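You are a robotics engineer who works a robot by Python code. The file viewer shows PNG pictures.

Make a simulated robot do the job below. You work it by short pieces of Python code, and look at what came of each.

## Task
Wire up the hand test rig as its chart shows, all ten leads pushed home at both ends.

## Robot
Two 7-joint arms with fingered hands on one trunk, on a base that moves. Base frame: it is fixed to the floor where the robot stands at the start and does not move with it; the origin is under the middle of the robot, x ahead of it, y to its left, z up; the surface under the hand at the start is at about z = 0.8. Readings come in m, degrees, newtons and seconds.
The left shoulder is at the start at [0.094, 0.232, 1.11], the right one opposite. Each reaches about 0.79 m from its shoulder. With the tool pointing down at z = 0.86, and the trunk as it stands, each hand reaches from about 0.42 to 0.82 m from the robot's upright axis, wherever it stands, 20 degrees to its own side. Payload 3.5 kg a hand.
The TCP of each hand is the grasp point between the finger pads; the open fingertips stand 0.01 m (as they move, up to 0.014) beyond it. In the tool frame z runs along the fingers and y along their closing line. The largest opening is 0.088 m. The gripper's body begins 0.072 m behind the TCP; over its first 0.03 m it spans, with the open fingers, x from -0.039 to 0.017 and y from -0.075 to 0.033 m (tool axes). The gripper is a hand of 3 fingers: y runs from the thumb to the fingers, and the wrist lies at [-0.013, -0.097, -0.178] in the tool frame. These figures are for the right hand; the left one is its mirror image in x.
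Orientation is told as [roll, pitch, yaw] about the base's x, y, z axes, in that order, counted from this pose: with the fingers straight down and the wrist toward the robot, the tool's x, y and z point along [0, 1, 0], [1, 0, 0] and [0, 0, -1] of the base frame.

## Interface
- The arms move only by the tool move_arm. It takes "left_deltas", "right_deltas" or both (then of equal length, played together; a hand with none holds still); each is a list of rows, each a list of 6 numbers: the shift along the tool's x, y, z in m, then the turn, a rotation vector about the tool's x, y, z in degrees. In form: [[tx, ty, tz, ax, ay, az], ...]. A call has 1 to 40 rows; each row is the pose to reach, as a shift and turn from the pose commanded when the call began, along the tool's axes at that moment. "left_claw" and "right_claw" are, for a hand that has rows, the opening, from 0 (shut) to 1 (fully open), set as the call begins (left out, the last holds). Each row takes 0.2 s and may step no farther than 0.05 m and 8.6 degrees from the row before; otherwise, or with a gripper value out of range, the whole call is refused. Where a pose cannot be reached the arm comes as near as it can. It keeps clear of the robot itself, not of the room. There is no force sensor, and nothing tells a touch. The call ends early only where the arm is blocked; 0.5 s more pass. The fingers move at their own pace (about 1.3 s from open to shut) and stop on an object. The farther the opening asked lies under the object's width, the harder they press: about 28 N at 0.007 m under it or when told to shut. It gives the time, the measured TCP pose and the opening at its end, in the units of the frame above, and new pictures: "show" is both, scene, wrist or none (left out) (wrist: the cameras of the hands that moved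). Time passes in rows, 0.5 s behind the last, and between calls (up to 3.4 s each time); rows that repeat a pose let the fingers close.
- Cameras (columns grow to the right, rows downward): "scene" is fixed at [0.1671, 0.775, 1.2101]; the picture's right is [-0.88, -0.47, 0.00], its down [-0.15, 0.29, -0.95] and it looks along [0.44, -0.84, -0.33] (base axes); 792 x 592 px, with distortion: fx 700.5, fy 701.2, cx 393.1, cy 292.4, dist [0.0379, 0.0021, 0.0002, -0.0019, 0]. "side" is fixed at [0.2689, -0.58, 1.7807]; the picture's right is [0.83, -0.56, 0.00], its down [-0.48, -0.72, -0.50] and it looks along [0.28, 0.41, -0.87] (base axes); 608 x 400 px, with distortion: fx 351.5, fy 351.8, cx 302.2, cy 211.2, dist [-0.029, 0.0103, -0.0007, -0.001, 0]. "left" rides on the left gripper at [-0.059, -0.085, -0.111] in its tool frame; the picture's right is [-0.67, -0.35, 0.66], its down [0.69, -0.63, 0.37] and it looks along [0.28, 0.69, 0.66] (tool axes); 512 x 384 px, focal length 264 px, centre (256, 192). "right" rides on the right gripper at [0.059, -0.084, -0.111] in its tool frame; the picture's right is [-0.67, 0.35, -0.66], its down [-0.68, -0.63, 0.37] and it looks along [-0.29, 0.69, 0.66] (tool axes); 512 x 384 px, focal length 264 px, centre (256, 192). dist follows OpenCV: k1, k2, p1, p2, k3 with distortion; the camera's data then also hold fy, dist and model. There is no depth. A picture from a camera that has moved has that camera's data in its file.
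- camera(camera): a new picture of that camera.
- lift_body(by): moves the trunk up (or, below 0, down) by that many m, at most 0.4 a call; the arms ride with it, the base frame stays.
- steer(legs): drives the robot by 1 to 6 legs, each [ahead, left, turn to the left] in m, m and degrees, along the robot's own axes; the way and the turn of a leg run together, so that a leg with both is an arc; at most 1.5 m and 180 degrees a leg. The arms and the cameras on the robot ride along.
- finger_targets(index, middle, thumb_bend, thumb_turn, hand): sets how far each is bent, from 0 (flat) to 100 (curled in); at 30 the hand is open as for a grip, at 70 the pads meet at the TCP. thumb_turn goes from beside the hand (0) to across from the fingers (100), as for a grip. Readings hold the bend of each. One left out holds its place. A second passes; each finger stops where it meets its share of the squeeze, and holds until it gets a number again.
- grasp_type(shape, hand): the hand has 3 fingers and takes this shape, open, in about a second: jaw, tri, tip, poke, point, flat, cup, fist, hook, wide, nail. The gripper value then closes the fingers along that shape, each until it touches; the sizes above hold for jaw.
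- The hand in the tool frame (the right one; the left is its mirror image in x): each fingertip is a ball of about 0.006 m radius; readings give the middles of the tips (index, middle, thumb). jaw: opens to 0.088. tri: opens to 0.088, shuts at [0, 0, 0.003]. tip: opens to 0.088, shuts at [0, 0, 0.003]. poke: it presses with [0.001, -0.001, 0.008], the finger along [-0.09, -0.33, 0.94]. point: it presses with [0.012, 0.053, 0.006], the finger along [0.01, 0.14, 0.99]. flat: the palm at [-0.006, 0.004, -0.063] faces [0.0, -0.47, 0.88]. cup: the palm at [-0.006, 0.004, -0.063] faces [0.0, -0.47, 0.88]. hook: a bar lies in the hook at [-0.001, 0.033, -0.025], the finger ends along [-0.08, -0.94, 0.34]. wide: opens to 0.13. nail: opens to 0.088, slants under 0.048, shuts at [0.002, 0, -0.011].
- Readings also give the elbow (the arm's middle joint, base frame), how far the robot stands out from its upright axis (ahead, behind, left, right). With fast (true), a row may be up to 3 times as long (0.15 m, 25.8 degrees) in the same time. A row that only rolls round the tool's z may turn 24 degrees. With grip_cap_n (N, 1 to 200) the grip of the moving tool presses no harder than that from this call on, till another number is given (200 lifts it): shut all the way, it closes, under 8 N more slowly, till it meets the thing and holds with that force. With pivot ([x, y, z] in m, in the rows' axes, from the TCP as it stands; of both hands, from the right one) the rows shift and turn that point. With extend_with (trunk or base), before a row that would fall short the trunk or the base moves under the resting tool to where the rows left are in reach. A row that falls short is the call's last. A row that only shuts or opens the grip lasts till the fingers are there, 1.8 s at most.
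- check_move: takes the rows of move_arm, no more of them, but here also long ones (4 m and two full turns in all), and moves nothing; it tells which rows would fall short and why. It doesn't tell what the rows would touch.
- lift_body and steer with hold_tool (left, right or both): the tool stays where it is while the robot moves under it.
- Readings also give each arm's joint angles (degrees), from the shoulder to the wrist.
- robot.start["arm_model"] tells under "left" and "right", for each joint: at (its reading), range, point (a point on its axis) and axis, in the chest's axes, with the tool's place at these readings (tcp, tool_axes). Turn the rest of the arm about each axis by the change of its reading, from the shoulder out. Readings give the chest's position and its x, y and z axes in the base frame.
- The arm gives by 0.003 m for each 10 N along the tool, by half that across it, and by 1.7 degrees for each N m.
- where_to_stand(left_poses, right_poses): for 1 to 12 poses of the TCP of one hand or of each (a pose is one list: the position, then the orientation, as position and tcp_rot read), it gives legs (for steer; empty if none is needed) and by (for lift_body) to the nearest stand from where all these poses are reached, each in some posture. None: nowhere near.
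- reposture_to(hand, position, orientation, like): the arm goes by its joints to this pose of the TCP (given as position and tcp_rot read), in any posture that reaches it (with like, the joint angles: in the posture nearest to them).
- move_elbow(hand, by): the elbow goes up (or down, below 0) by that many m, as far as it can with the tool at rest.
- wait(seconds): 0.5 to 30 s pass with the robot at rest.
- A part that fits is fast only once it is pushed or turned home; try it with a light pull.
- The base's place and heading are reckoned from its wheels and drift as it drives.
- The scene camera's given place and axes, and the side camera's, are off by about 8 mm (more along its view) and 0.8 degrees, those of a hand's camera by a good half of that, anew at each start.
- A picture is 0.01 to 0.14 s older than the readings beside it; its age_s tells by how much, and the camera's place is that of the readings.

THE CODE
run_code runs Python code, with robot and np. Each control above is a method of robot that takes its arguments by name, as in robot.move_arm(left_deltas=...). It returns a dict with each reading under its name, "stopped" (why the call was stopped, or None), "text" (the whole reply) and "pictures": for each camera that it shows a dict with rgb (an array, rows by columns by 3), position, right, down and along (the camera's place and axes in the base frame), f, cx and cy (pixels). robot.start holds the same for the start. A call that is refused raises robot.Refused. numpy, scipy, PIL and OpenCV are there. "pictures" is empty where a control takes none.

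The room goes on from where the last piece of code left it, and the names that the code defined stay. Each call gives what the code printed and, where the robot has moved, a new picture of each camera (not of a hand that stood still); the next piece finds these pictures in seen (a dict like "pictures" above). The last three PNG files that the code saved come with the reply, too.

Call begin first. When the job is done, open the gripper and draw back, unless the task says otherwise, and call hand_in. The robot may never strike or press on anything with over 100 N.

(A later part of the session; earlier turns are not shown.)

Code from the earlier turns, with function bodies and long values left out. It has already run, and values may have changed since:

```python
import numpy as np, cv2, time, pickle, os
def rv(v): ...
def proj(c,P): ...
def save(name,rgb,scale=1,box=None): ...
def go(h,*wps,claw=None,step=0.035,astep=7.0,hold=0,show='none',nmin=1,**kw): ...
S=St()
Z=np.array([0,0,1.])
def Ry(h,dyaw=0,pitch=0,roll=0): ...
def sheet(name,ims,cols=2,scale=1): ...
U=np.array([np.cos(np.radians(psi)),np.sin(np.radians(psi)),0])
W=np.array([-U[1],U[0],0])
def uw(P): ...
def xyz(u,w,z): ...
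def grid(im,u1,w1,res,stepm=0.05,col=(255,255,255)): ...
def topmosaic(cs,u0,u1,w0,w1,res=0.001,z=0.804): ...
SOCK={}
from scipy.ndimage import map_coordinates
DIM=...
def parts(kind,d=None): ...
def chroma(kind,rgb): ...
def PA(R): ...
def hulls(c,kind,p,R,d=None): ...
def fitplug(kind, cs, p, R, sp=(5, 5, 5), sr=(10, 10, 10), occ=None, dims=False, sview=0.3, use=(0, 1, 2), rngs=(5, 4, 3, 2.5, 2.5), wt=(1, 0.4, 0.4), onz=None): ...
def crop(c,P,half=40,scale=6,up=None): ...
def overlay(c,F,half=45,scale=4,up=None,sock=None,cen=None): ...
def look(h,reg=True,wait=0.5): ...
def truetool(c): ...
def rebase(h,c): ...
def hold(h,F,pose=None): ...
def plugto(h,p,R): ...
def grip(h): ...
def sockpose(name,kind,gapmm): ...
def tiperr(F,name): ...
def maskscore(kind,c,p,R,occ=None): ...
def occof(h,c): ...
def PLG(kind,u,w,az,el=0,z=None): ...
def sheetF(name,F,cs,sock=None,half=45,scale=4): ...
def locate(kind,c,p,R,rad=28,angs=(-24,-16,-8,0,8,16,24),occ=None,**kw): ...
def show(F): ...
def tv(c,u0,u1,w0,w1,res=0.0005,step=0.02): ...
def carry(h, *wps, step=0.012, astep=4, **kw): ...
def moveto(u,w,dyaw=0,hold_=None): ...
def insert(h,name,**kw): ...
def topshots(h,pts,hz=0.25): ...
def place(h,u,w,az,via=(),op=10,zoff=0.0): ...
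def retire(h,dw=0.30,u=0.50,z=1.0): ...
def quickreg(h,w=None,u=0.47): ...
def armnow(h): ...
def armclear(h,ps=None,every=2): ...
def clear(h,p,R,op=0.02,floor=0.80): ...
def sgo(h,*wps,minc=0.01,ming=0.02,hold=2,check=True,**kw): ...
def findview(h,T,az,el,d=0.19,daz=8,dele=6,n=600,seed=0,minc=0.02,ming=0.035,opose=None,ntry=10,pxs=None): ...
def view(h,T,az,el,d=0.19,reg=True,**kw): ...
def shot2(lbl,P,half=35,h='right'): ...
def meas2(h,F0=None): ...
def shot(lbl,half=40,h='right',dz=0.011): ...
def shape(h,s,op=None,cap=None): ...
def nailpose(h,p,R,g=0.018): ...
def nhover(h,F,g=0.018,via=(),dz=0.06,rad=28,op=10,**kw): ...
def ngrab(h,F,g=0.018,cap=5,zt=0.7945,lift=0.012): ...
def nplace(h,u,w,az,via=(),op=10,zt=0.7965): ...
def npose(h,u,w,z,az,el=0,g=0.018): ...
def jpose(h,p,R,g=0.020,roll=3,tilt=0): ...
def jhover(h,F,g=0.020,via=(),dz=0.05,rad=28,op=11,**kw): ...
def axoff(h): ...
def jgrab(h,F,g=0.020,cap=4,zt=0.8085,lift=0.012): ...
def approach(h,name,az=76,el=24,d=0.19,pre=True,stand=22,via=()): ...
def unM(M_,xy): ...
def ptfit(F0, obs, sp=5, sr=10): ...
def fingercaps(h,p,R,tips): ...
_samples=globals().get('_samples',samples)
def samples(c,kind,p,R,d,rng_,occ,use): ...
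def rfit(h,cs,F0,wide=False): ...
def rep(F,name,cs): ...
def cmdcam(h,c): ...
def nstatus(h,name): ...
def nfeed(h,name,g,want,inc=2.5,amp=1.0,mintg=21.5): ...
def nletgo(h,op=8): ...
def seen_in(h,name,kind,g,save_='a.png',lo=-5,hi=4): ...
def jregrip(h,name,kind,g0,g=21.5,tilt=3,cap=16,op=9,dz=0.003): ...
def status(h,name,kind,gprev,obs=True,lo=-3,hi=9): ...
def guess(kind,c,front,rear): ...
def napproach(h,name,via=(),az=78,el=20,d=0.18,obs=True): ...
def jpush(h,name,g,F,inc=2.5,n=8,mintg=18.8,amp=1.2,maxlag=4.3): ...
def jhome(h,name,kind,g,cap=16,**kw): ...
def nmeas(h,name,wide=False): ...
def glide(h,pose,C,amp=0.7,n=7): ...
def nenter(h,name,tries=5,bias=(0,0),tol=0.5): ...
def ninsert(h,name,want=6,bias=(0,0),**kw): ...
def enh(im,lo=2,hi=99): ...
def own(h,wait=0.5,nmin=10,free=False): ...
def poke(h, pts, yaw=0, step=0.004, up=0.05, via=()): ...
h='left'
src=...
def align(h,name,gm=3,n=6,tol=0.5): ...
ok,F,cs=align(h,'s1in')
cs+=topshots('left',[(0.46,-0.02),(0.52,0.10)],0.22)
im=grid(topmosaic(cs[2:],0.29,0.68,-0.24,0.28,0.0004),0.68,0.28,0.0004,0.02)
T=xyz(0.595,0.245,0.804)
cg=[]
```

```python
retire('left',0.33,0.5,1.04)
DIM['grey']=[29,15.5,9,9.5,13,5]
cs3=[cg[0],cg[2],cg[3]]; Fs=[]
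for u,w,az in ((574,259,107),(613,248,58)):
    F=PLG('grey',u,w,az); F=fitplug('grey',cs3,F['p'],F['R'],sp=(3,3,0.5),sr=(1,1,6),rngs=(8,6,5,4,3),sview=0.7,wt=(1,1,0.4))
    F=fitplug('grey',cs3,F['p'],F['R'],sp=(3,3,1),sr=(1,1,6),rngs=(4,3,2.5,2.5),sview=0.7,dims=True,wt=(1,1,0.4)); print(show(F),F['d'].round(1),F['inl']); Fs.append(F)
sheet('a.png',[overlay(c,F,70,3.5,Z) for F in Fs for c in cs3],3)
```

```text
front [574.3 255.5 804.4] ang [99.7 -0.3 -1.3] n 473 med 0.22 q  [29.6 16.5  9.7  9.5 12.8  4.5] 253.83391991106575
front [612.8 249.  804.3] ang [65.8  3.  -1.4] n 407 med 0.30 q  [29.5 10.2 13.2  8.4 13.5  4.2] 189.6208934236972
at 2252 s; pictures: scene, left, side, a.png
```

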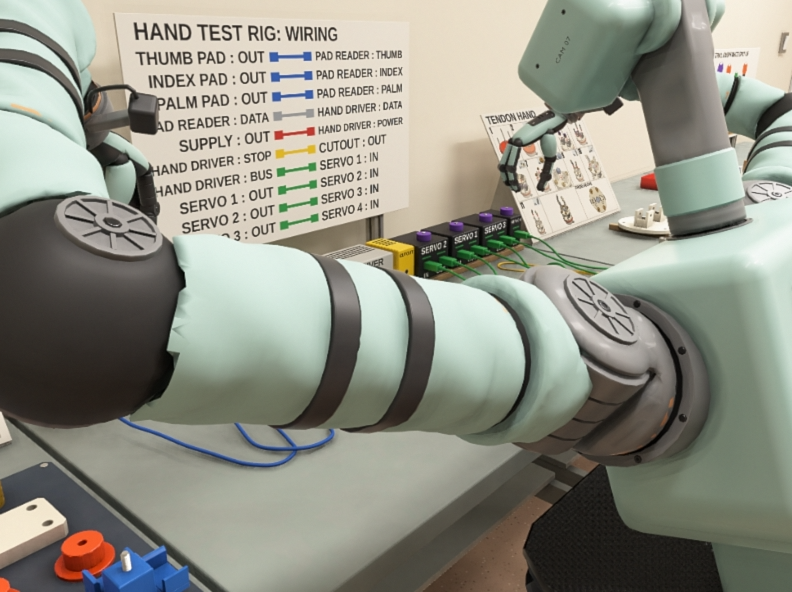

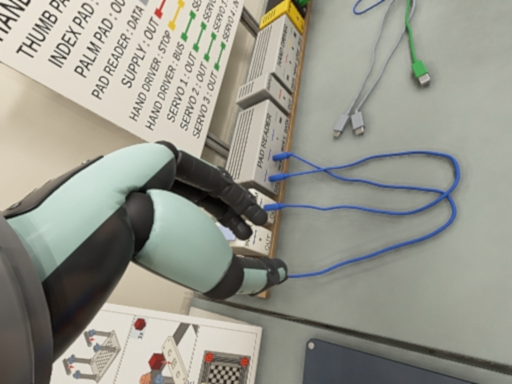

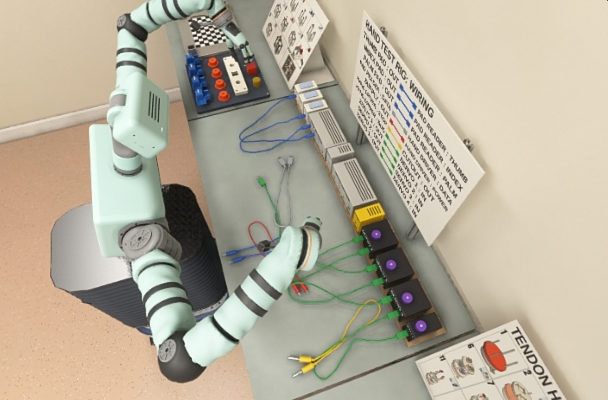

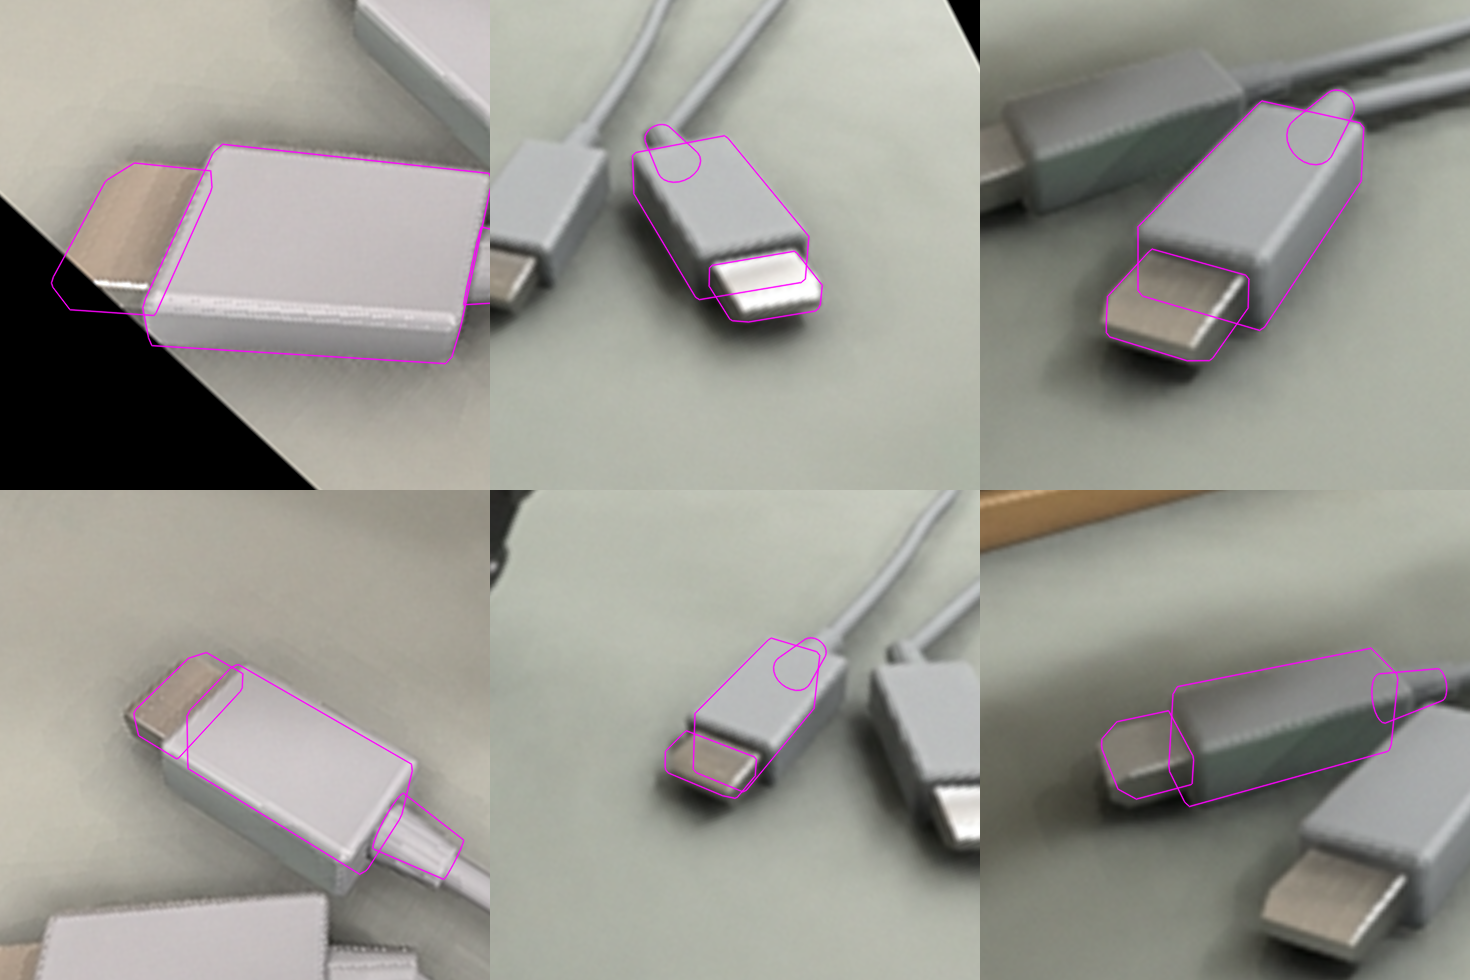

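```python
src='''
DIM['grey']=[29.6,16.5,9.6,9.5,13.2,4.5]
_parts=globals().get('_parts',parts)
def parts(kind,d=None):
    V=_parts(kind,d)
    if kind!='grey': return V
    L,Wd,Hh=(DIM[kind] if d is None else d)[:3]; b=0.25
    return V+[np.array([[x,y,Hh/2-b] for x in (-b,-L+b) for y in (-Wd/2+b,Wd/2-b)])/1000]
_chroma=globals().get('_chroma',chroma)
def chroma(kind,rgb):
    if kind!='grey': return _chroma(kind,rgb)
    r,g,b=[rgb[...,i].astype(np.float32) for i in range(3)]; s=r+g+b+30
    return ((b-g)/s>-0.006)&((b-g)/s<0.06)&(s>285)
def samples_grey(c,p,R,d,rng_,occ,use):
    Hs=hulls(c,'grey',p,R,d); Vs=parts('grey',d); img=np.asarray(c['rgb']).astype(np.float32); out=[]
    for k,(ix,uv) in enumerate(Hs):
        if k!=3 and k not in use: continue
        cen=uv.mean(0); I=[];J=[];T=[];Nn=[]; carry=0.5
        for a in range(len(ix)):
            b=(a+1)%len(ix); e=uv[b]-uv[a]; L=np.linalg.norm(e)
            if L<1e-6: continue
            n=np.array([e[1],-e[0]])/L; n*=np.sign(n@(uv[a]-cen))
            while carry<L: I.append(ix[a]);J.append(ix[b]);T.append(carry/L);Nn.append(n); carry+=1.0
            carry-=L
        I,J,T,Nn=map(np.array,(I,J,T,Nn)); Pl=Vs[k][I]*(1-T[:,None])+Vs[k][J]*T[:,None]; Pw=p+Pl@R.T; q=proj(c,Pw)
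        ok=(q[:,0]>5)&(q[:,0]<img.shape[1]-6)&(q[:,1]>5)&(q[:,1]<img.shape[0]-6)
        for k2 in ([1,2,3],[0,2],[0,1],[])[k]:
            u2=Hs[k2][1].astype(np.float32); ok&=np.array([cv2.pointPolygonTest(u2,tuple(map(float,x)),True)<-(2.5 if k2==3 else 1.5) for x in q])
        if k==2: ok&=Pl[:,0]>Vs[2][:,0].min()+0.001
        if occ and occ.get('uface'): ok&=uw(Pw)[:,0]<S.uface-0.0015
        if occ:
            dv=Pw-c['position']; Ld=np.linalg.norm(dv,axis=1); dv/=Ld[:,None]
            for C,r in occ.get('balls',[]):
                t=dv@(C-c['position']); dist=np.linalg.norm(c['position']+dv*t[:,None]-C,axis=1); ok&=~((dist<r+0.0006)&(t<Ld-0.001))
        ts=np.linspace(-rng_,rng_,int(rng_*8)+1); pts=q[:,None]+Nn[:,None]*ts[None,:,None]
        prof=np.stack([map_coordinates(img[...,ch],[pts[...,1],pts[...,0]],order=1,mode='nearest') for ch in range(3)],-1)
        D=prof[:,4:]-prof[:,:-4]; dl=D.mean(2); dc=D[...,2]-D[...,1]
        g=np.hypot(dl,2.5*np.minimum(dc,0)) if k in (2,3) else np.hypot(dl,2.5*dc)
        if k==3: g=np.where((dl>0)&(dc>-0.12*dl),0.5*g,g)
        tg=ts[2:-2]; j=(g*np.exp(-0.5*(tg/(rng_*0.8))**2)).argmax(1); ar=np.arange(len(j)); gm=g[ar,j]
        wg=np.maximum(g-0.5*gm[:,None],0)*(abs(tg[None]-tg[j][:,None])<1.3); off=(wg*tg).sum(1)/np.maximum(wg.sum(1),1e-6)
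        ok&=(gm>8)&(j>0)&(j<len(tg)-1)
        if ok.any(): out.append((k,I[ok],J[ok],T[ok],Nn[ok],q[ok]+Nn[ok]*off[ok,None]))
    return out
def samples(c,kind,p,R,d,rng_,occ,use):
    use=c.get('use',use)
    return samples_grey(c,p,R,d,rng_,occ,use) if kind=='grey' else _samples(c,kind,p,R,d,rng_,occ,use)
_fitplug=globals().get('_fitplug',fitplug)
def fitplug(kind,cs,p,R,**kw):
    if kind=='grey': w=kw.get('wt',(1,0.6,0.4)); kw['wt']=(0.6,max(0.6,w[1]),w[2],1.0)
    return _fitplug(kind,cs,p,R,**kw)
_maskscore=globals().get('_maskscore',maskscore)
def maskscore(kind,c,p,R,occ=None):
    if kind!='grey': return _maskscore(kind,c,p,R,occ)
    if '_mg2' not in c: c['_mg2']=chroma(kind,np.asarray(c['rgb']))
    m=c['_mg2']; Hs=hulls(c,kind,p,R); T=np.zeros(m.shape,np.uint8); A=T.copy()
    cv2.fillConvexPoly(T,np.round(Hs[3][1]*8).astype(np.int32),1,shift=3)
    for k in (0,1,2): cv2.fillConvexPoly(A,np.round(Hs[k][1]*8).astype(np.int32),1,shift=3)
    D=cv2.dilate(T,np.ones((9,9),np.uint8)); O=np.zeros(m.shape,np.uint8)
    for C,r in (occ or {}).get('balls',[]):
        L=np.linalg.norm(C-c['position'])
        if L<np.linalg.norm(p-R[:,0]*0.02-c['position'])+0.002: cv2.circle(O,tuple(int(round(v)) for v in proj(c,C)[0]),int(r/L*275),1,-1)
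    T=T>0; V=O==0; return float((m&T&V).sum()-1.0*(m&(D>0)&(A==0)&V).sum()-1.5*(~m&T&V).sum())
def glocate(c,p,R,occ=None,rad=6,angs=(-12,-6,0,6,12)):
    mid=p-R[:,0]*0.015; L=[]
    for a in angs:
        Ra=rv(Z*a)@R
        for du in np.arange(-rad,rad+0.1,2):
            for dw in np.arange(-rad,rad+0.1,2):
                pa=mid+Ra[:,0]*0.015+(U*du+W*dw)/1000; L.append((maskscore('grey',c,pa,Ra,occ),pa,Ra))
    L.sort(key=lambda x:-x[0]); F=fitplug('grey',[c],L[0][1],L[0][2],sp=(3,3,0.2),sr=(0.5,0.7,5),sview=0.01,occ=occ,rngs=(4,3,2.5,2.5))
    F['q']=round(maskscore('grey',c,F['p'],F['R'],occ)/cv2.contourArea(hulls(c,'grey',F['p'],F['R'])[3][1].astype(np.float32)),2); return F
_locate=globals().get('_locate',locate)
def locate(kind,c,p,R,rad=28,angs=(-24,-16,-8,0,8,16,24),occ=None,**kw):
    return glocate(c,p,R,occ,rad=min(10,rad*0.4)) if kind=='grey' else _locate(kind,c,p,R,rad,angs,occ,**kw)
'''
open('lib51.py','w').write(src); exec(src)
Fs=[]; ims=[]
for u,w,az in ((574,257,103),(613,248,58)):
    F=PLG('grey',u,w,az)
    for c in cs3: G=glocate(c,F['p'],F['R']); print(' single',show(G)); ims.append(overlay(c,G,70,2.5,Z))
    F=fitplug('grey',cs3,G['p'],G['R'],sp=(3,3,0.3),sr=(1,1,6),rngs=(4,3,2.5,2.5),sview=0.7,dims=True,wt=(1,1,0.4)); print(show(F),F['d'].round(1),F['inl']); Fs.append(F)
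sheet('a.png',ims,3); sheet('b.png',[np.repeat(chroma('grey',np.asarray(c['rgb']))[...,None],3,2).astype(np.uint8)*255 for c in cs3],3)
```

```text
single front [573.8 255.5 805.2] ang [100.    0.2  -1.6] n 389 med 0.26 q 1.0
 single front [574.1 255.7 804.7] ang [100.2  -0.6   0.1] n 216 med 0.30 q 0.9
 single front [573.7 256.3 804.9] ang [100.   -0.3  -0.7] n 254 med 0.25 q 0.96
front [573.9 256.1 804.8] ang [100.   -0.4  -1.5] n 846 med 0.22 q  [30.  16.9  9.   9.3 13.3  4.3] 473.4218079832117
 single front [611.2 249.1 804.7] ang [63.9 -0.1 -0.1] n 343 med 0.24 q 1.0
 single front [610.8 249.5 804.7] ang [64.8 -0.4 -0.1] n 175 med 0.19 q 0.95
 single front [606.8 240.9 804.8] ang [59.4 -0.1 -0.4] n 127 med 0.54 q -0.11
front [606.3 241.2 805.3] ang [64.2  1.  -1.7] n 403 med 0.24 q  [31.8 16.2  9.5  9.6 11.4  1.1] 208.4824684086159
at 2252 s; pictures: a.png, b.png
```

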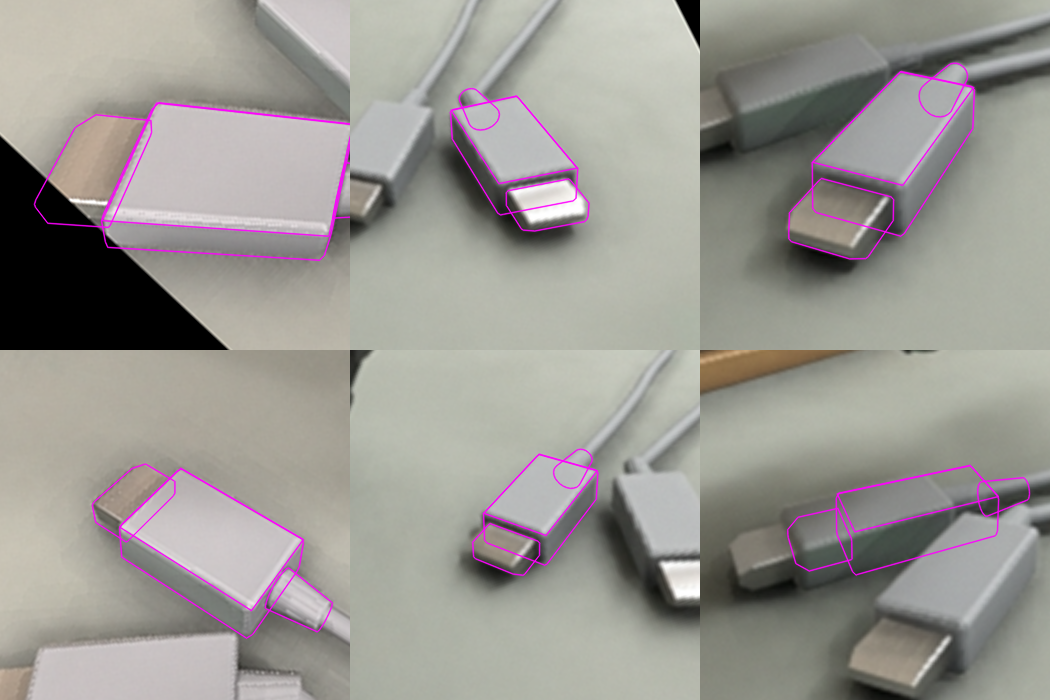

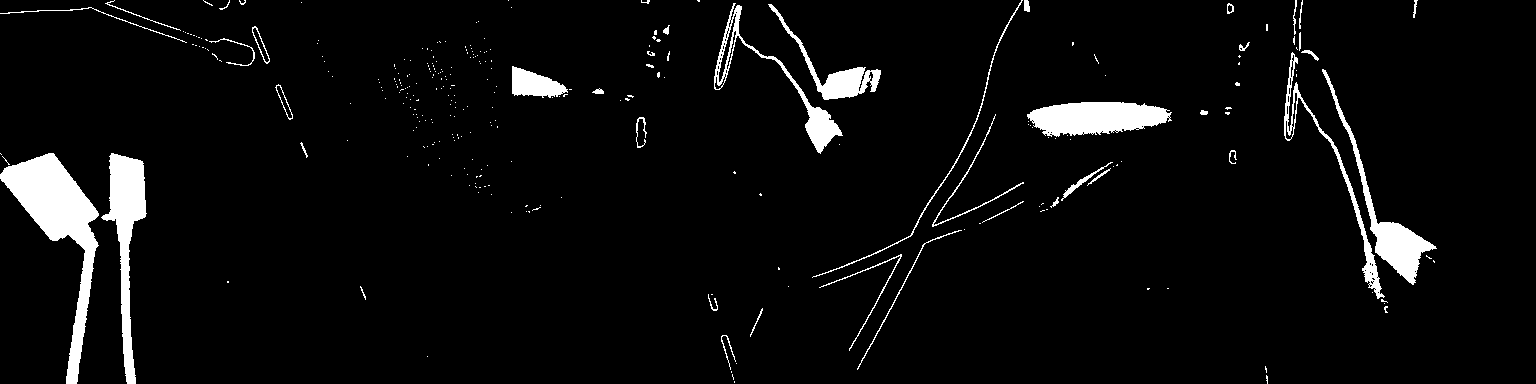

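```python
src='''
DIM['grey']=[30,16.8,9.3,9.4,13.3,4.4]
def chroma(kind,rgb):
    if kind!='grey': return _chroma(kind,rgb)
    r,g,b=[rgb[...,i].astype(np.float32) for i in range(3)]; s=r+g+b+30
    return ((b-g)/s>-0.014)&((b-g)/s<0.06)&(s>285)
'''
open('lib52.py','w').write(src); exec(src)
h='left'
c1,c2=poke(h,[(593,263,1.5),(608,255,1.5),(620,246,1.5)],yaw=40,via=[(xyz(0.57,0.29,0.93),Ry(h,40))])
shape(h,'jaw',28,8); go(h,(S.cmd[h][0]+Z*0.02+U*0.02,Ry(h,30)),hold=1); c=look(h); save('a.png',tv(c,0.54,0.68,0.17,0.31,0.0002))
```

```text
poke tip [-2.4 -0.3  2.3] reg 157
at 2271 s; pictures: scene, left, side, a.png
```

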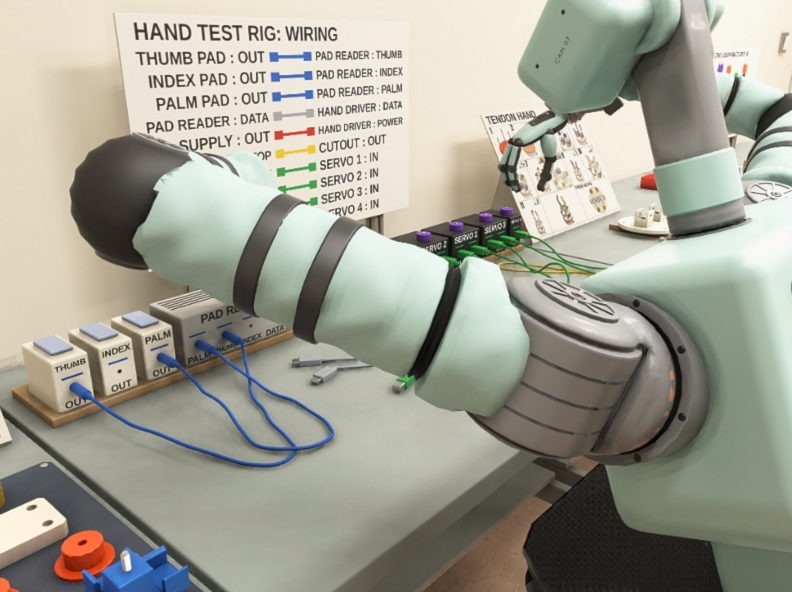

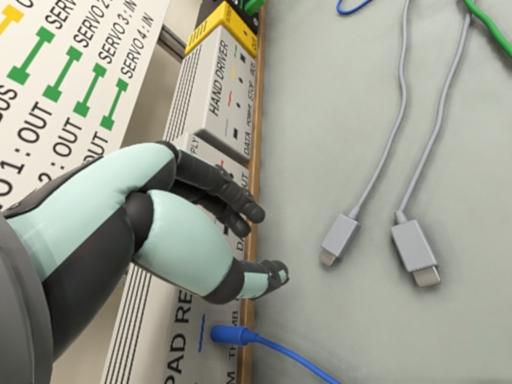

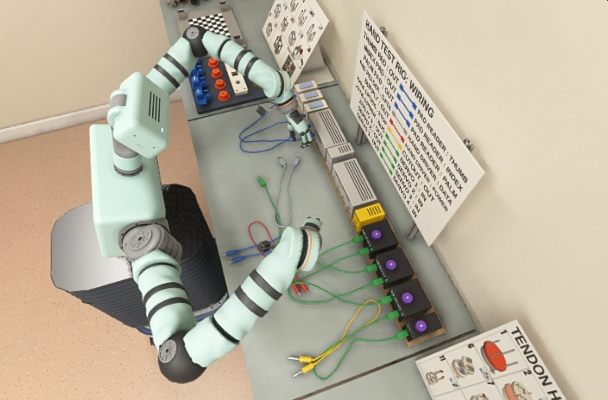

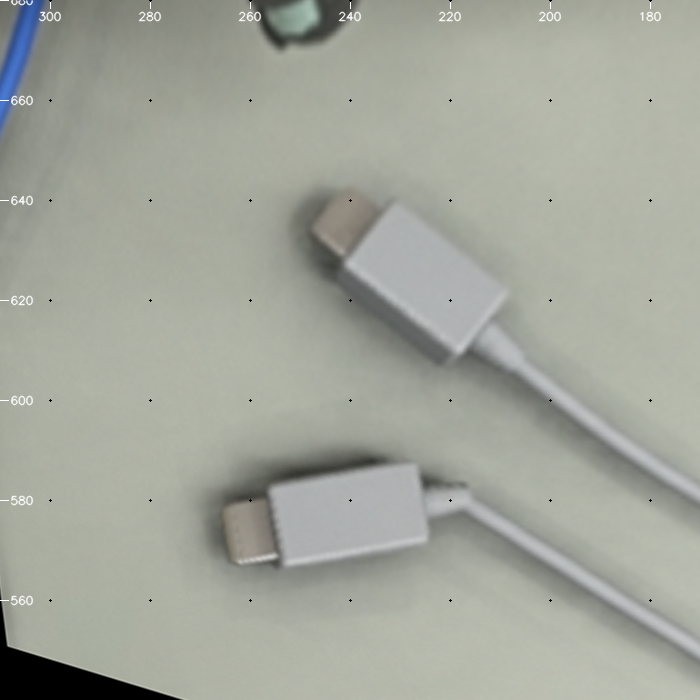

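```python
F=PLG('grey',633,237,48)
c,F=jhover(h,F,g=0.017,op=10); save('a.png',overlay(c,F,60,5)); assert F['q']>0.7
c,Fb=jgrab(h,F,g=0.017,cap=6,lift=0.025); save('b.png',overlay(c,Fb,60,5))
```

```text
jhover front [632.6 237.6 804.6] ang [51.7 -0.2 -0.4] n 167 med 0.22 q 1.02 reg 172
jheld front [637.1 236.  830.3] ang [ 48.5  10.7 -10.8] n 83 med 0.34 q  [18.6  5.   2. ] (0.0105, [[-5.5, 9.0, 4.6], [8.1, 10.2, 3.1], [0.0, -16.3, 2.8]], [67.0, 67.0, 63.0, 100.0])
at 2279 s; pictures: scene, left, side, a.png, b.png
```

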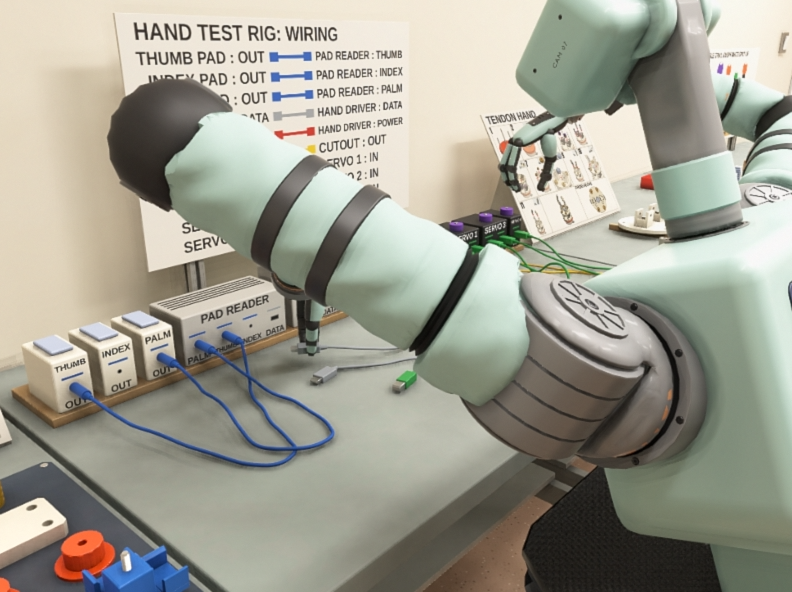

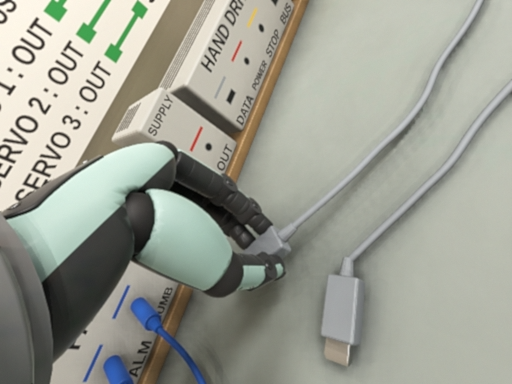

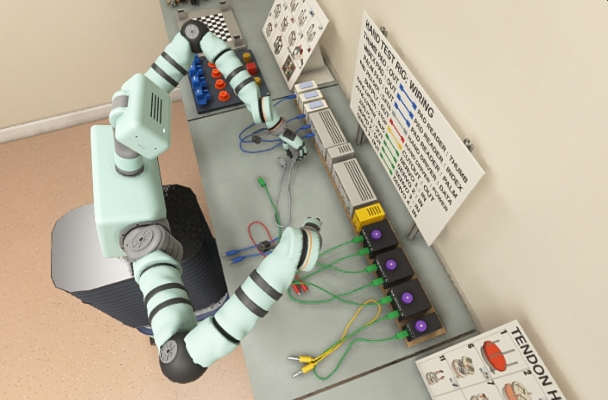

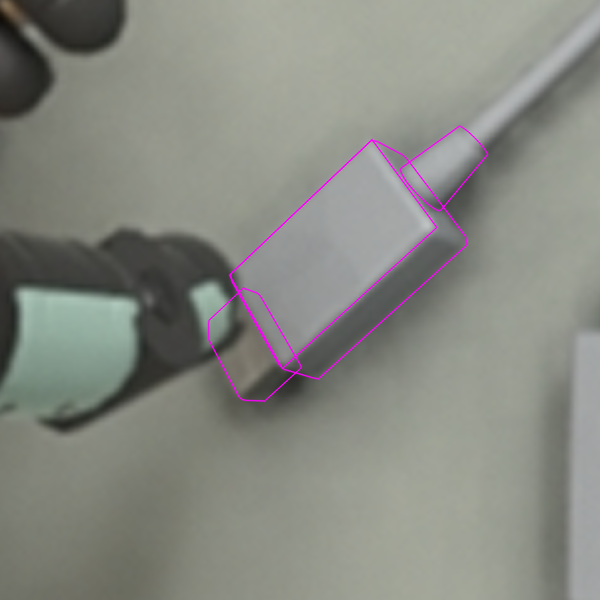

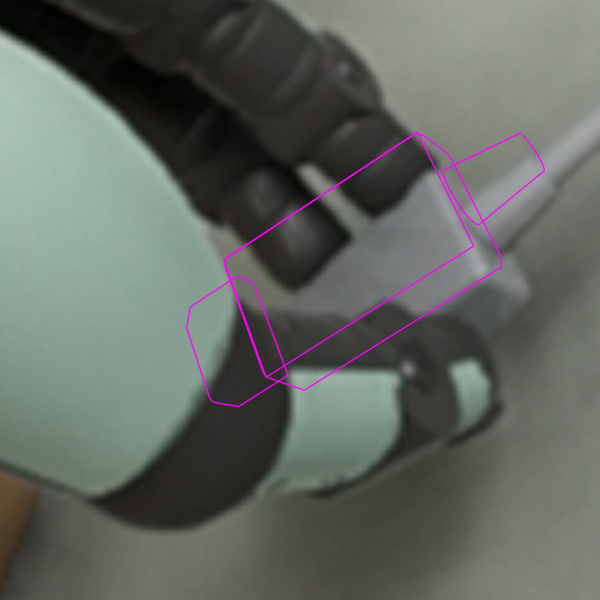

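```python
src='''
def jfit(h,c,g,kind,z=None):
    t=np.array(c['tips']); tp,tR=truetool(c); y=((t[0,1]+t[1,1])/2+t[2,1])/2+0.0003; z=(0.0105-DIM[kind][2]/2000) if z is None else z
    sx=1 if h=='left' else -1; best=None; occ=occof(h,c)
    for dx in (-2,0,2):
        for a in (-4,0,4):
            Rl=rv([0,0,a])@np.array([[sx,0,0],[0,-sx,0],[0,0,-1.]]).T; p=tp+tR@(np.array([0,y,z])+Rl[:,0]*(g+dx/1000))
            F=fitplug(kind,[c],p,tR@Rl,sp=(1.5,1.5,0.7),sr=(4,3,4),use=(0,2),occ=occ,rngs=(4,3,2.5),sview=0.01)
            sc_=F['inl']+0.1*maskscore(kind,c,F['p'],F['R'],occ)
            if best is None or sc_>best[0]: best=(sc_,F)
    return best[1]
def jgrab(h,F,g=0.020,cap=4,zt=0.8085,lift=0.012):
    gp,gR=jpose(h,F['p'],F['R'],g); gp[2]=zt; kind=F['kind']
    go(h,(gp+Z*0.014,gR),step=0.015); go(h,(gp,gR),step=0.004,hold=1)
    go(h,(None,None),claw=0,hold=7,grip_cap_n=cap); go(h,(gp+Z*lift,gR),step=0.004,hold=1)
    c=look(h); rebase(h,c); Fb=jfit(h,c,g,kind); hold(h,Fb); print('jheld',show(Fb),(S.held[h]['p']*1000).round(1),grip(h)); return c,Fb
'''
open('lib53.py','w').write(src); exec(src)
Fb=jfit(h,c,0.017,'grey'); hold(h,Fb); print(show(Fb),S.held[h]['p']*1000); save('b.png',overlay(c,Fb,60,5))
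carry(h,(610,220,890,55),(520,215,930,60),(450,235,880,55),hold=0)
FG2=place(h,432,255,50); go(h,(S.cmd[h][0]+Z*0.04,None),hold=1)
c=look(h); save('a.png',c['rgb'],1.5)
```

```text
front [630.1 241.2 826.5] ang [53.6  2.7 -0.8] n 117 med 0.25 q  [18.314 -3.91   5.309]
Traceback (most recent call last):
  File "code194", line 21, in <module>
    FG2=place(h,432,255,50); go(h,(S.cmd[h][0]+Z*0.04,None),hold=1)
RuntimeError: left hand would fall short: row 1 (row 1: joint 1, 4 at its end (1 is at the shoulder); short by 0.057 m and 6.0 degrees; another posture of the arm reaches the last pose; with extend_with the robot looks for a place from which the rows are in reach)
left fingertips at the last pose, as now bent (base frame): [[0.473, 0.109, 0.833], [0.485, 0.116, 0.834], [0.464, 0.133, 0.833]]
at 2285 s; pictures: scene, left, side, b.png
```

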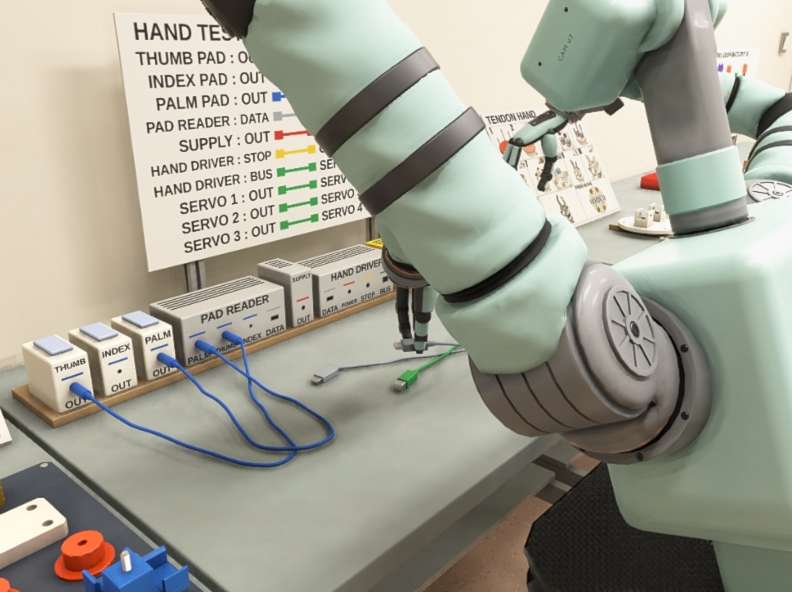

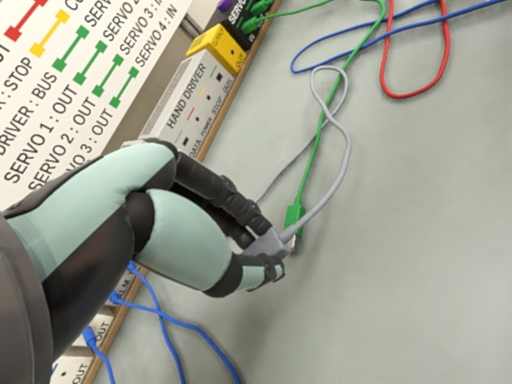

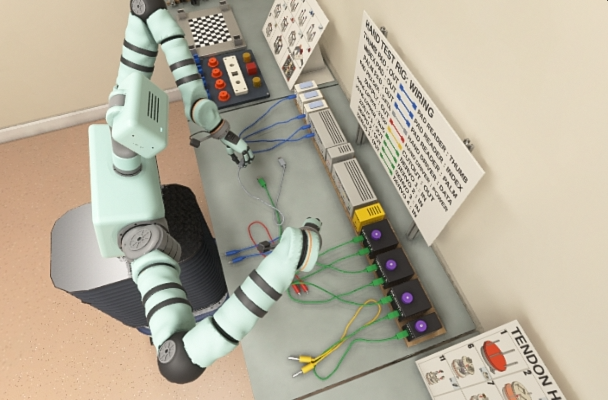

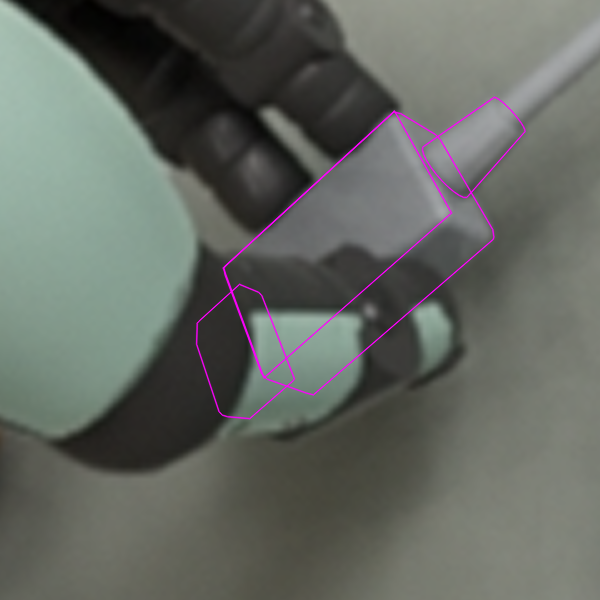

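```python
import ast
SRC={}
for i in range(1,54):
    t=open(f'lib{i}.py').read()
    try: tr=ast.parse(t)
    except Exception as e: print(i,e); continue
    for nd in tr.body:
        if isinstance(nd,(ast.FunctionDef,ast.ClassDef)):
            SRC[nd.name]=(i,ast.get_source_segment(t,nd))
def src(*ns):
    for n in ns: print('#',SRC[n][0]);print(SRC[n][1])
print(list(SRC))
src('go','sgo','ago','carry','place','grip','st')
```

```text
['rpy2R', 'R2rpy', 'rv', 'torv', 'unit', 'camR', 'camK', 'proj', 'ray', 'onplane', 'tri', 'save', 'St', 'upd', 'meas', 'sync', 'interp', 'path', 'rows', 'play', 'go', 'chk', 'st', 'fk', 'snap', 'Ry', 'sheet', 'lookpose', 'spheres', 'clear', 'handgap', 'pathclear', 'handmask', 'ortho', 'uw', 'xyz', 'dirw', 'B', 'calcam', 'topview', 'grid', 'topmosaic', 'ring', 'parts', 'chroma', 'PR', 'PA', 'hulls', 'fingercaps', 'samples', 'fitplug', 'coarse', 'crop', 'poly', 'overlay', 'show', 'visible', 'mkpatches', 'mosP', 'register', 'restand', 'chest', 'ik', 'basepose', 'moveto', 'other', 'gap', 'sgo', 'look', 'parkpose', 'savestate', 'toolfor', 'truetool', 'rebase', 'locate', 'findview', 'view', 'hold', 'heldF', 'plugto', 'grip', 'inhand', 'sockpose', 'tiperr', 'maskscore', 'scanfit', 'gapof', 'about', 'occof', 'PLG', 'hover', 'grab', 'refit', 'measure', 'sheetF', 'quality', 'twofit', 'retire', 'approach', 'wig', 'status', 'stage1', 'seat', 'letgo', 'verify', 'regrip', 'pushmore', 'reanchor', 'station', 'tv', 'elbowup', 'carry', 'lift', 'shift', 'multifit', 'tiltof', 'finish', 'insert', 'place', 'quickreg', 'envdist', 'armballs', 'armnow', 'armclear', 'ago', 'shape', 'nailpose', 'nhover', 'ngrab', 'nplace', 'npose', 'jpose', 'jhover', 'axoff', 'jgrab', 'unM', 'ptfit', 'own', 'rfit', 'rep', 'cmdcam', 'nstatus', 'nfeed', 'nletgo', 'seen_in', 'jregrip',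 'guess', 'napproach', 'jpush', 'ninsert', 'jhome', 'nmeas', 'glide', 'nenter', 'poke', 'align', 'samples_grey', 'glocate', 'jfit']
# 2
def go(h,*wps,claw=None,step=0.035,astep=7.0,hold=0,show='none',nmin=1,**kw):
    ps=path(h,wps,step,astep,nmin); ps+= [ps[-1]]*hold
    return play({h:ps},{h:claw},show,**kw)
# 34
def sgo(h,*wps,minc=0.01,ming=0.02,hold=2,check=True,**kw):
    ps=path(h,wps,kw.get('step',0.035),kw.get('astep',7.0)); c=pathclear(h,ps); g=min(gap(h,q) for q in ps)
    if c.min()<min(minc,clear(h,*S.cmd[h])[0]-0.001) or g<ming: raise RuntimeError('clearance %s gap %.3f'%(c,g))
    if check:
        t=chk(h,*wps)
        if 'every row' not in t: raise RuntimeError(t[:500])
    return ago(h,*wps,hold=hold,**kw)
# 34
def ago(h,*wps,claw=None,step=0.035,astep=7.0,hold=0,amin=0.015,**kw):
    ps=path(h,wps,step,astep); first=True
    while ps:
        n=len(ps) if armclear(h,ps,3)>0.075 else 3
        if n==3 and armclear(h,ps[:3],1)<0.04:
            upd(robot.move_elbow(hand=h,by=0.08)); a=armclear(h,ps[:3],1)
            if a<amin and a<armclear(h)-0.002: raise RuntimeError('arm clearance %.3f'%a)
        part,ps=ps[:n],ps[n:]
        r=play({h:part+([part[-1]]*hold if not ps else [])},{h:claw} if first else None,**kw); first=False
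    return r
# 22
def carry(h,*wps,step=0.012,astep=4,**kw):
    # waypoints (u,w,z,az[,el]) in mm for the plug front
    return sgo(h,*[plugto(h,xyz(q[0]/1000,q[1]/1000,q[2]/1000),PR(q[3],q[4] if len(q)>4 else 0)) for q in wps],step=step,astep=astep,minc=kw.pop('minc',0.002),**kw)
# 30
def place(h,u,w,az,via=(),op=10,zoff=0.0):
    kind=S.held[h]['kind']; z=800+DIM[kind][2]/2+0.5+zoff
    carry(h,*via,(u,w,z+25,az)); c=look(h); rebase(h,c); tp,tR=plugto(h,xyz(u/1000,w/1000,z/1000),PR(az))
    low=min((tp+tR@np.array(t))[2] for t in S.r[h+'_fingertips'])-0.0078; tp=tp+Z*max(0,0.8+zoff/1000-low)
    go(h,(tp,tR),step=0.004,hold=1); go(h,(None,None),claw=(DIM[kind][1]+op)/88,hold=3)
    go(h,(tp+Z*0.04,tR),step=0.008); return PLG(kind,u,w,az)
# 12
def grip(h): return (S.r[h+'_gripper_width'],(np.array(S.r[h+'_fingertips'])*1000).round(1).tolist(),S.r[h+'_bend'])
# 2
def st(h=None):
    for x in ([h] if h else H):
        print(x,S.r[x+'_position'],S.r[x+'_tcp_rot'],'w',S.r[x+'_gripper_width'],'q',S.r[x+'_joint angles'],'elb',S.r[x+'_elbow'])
at 2285 s; pictures: none, as the robot has not moved
```

```python
src('hover','grab','approach','align','insert')
```

```text
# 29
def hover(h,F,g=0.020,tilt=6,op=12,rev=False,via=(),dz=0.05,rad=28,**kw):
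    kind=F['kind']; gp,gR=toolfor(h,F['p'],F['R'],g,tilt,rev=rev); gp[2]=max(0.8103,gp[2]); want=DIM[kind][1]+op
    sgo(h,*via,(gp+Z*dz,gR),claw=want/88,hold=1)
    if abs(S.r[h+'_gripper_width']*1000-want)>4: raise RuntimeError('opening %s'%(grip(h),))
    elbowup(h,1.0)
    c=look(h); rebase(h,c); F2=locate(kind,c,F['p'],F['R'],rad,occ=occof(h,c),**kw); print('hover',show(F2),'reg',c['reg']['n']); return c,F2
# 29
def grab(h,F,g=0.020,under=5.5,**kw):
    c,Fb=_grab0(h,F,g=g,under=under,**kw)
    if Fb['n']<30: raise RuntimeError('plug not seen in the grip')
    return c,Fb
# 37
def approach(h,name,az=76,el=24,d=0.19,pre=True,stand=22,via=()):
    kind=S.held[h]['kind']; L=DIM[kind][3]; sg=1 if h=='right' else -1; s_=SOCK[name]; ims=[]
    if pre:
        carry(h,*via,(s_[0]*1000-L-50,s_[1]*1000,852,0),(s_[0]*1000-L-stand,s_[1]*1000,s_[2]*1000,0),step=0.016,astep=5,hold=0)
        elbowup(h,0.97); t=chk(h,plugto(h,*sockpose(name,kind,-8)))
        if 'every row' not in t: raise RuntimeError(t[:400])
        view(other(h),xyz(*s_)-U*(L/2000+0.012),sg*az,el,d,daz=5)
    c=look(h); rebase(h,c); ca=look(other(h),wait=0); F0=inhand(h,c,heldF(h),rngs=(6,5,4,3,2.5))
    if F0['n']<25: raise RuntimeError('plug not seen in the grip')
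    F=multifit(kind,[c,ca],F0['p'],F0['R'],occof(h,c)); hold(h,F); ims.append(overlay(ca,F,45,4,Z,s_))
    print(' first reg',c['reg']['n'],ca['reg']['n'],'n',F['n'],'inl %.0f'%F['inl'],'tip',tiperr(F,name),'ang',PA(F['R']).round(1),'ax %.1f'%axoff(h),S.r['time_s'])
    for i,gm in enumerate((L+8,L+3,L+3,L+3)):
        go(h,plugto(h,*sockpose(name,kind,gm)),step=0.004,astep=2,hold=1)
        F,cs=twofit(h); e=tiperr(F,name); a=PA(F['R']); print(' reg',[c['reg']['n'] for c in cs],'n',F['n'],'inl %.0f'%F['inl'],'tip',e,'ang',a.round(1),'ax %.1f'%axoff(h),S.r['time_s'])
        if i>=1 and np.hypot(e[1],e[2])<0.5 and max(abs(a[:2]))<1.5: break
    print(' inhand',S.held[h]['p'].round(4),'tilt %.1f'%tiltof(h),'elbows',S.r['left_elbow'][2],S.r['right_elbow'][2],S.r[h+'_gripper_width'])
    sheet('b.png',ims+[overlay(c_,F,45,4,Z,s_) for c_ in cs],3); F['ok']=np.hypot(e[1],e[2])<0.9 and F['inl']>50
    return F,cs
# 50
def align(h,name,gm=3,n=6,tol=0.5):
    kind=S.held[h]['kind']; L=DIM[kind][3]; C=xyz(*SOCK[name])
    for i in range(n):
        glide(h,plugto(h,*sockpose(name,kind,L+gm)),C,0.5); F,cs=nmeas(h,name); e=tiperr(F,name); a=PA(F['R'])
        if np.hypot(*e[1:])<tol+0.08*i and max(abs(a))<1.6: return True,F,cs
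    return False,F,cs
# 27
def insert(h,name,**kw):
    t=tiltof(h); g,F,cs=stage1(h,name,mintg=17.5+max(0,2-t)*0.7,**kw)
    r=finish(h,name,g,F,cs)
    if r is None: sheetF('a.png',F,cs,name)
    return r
at 2285 s; pictures: none, as the robot has not moved
```

```python
src('nhover','ngrab','napproach','ninsert','nenter','nfeed','nletgo')
```

```text
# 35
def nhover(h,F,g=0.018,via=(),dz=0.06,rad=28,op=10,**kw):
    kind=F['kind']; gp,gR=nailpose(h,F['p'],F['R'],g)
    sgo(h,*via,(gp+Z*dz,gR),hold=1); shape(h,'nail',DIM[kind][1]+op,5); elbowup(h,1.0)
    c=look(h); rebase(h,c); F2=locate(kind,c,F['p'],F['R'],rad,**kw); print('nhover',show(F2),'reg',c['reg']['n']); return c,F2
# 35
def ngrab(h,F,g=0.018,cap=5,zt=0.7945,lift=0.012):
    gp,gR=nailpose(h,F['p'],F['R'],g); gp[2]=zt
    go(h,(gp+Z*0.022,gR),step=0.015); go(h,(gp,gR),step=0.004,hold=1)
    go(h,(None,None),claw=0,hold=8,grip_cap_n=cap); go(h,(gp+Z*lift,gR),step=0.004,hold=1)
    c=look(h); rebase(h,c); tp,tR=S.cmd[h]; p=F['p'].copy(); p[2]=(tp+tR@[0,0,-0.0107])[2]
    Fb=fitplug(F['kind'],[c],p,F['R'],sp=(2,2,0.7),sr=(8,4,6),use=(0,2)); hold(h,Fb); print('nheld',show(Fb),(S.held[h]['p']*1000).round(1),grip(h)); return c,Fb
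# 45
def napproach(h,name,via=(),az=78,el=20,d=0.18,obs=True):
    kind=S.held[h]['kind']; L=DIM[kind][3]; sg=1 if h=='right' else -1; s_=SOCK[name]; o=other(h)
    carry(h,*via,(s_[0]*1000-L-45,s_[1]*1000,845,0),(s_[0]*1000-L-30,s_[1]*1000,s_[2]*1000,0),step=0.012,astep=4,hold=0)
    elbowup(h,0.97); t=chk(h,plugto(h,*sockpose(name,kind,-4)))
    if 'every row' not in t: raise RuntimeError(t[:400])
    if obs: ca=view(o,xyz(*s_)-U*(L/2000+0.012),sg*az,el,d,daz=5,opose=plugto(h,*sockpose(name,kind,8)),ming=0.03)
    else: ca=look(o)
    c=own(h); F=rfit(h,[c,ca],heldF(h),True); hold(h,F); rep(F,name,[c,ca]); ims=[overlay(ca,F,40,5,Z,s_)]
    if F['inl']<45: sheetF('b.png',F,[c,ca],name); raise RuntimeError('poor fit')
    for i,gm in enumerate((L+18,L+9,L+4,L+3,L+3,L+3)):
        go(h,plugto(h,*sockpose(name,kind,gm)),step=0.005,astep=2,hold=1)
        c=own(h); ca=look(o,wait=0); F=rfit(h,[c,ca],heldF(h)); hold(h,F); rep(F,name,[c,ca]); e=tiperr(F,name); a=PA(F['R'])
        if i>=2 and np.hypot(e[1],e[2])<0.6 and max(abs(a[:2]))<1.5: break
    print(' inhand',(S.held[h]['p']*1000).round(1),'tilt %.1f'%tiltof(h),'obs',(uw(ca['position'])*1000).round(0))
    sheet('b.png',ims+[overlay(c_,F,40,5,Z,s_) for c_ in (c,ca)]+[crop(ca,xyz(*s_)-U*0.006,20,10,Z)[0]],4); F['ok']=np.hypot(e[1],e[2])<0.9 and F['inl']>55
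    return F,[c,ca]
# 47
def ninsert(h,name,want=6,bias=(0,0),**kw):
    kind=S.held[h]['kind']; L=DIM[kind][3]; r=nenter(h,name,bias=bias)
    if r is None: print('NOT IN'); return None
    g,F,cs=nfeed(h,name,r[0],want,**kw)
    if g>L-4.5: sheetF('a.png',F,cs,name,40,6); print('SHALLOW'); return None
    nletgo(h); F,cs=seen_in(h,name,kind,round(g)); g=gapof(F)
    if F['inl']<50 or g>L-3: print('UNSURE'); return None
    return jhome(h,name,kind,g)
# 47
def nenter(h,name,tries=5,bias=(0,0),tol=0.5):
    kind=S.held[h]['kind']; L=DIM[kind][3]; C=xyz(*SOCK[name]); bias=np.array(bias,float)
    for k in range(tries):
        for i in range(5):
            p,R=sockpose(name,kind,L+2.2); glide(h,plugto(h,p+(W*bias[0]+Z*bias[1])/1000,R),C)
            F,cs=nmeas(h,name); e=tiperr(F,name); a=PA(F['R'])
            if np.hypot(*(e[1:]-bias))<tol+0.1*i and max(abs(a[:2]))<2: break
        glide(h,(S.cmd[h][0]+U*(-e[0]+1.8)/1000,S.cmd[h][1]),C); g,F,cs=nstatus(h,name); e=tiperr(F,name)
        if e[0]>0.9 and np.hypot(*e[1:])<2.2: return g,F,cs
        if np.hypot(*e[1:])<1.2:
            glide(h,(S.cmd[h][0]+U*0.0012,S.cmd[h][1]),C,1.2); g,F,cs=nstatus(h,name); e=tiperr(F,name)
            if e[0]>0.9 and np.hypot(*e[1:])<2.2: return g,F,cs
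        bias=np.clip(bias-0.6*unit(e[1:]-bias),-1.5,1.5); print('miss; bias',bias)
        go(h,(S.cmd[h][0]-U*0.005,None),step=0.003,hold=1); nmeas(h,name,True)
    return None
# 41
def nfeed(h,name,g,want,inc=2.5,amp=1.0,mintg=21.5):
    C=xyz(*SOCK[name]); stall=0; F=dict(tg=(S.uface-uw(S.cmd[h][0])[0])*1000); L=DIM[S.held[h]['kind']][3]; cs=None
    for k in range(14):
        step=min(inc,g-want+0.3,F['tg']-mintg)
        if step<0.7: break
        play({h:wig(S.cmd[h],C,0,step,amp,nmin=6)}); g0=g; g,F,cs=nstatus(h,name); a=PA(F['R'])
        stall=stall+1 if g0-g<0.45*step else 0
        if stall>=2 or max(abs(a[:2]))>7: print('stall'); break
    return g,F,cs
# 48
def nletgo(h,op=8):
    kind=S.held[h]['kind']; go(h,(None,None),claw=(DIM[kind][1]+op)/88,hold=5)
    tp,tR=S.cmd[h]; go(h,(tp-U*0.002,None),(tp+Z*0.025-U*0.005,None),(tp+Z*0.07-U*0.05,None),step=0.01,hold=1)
at 2285 s; pictures: none, as the robot has not moved
```

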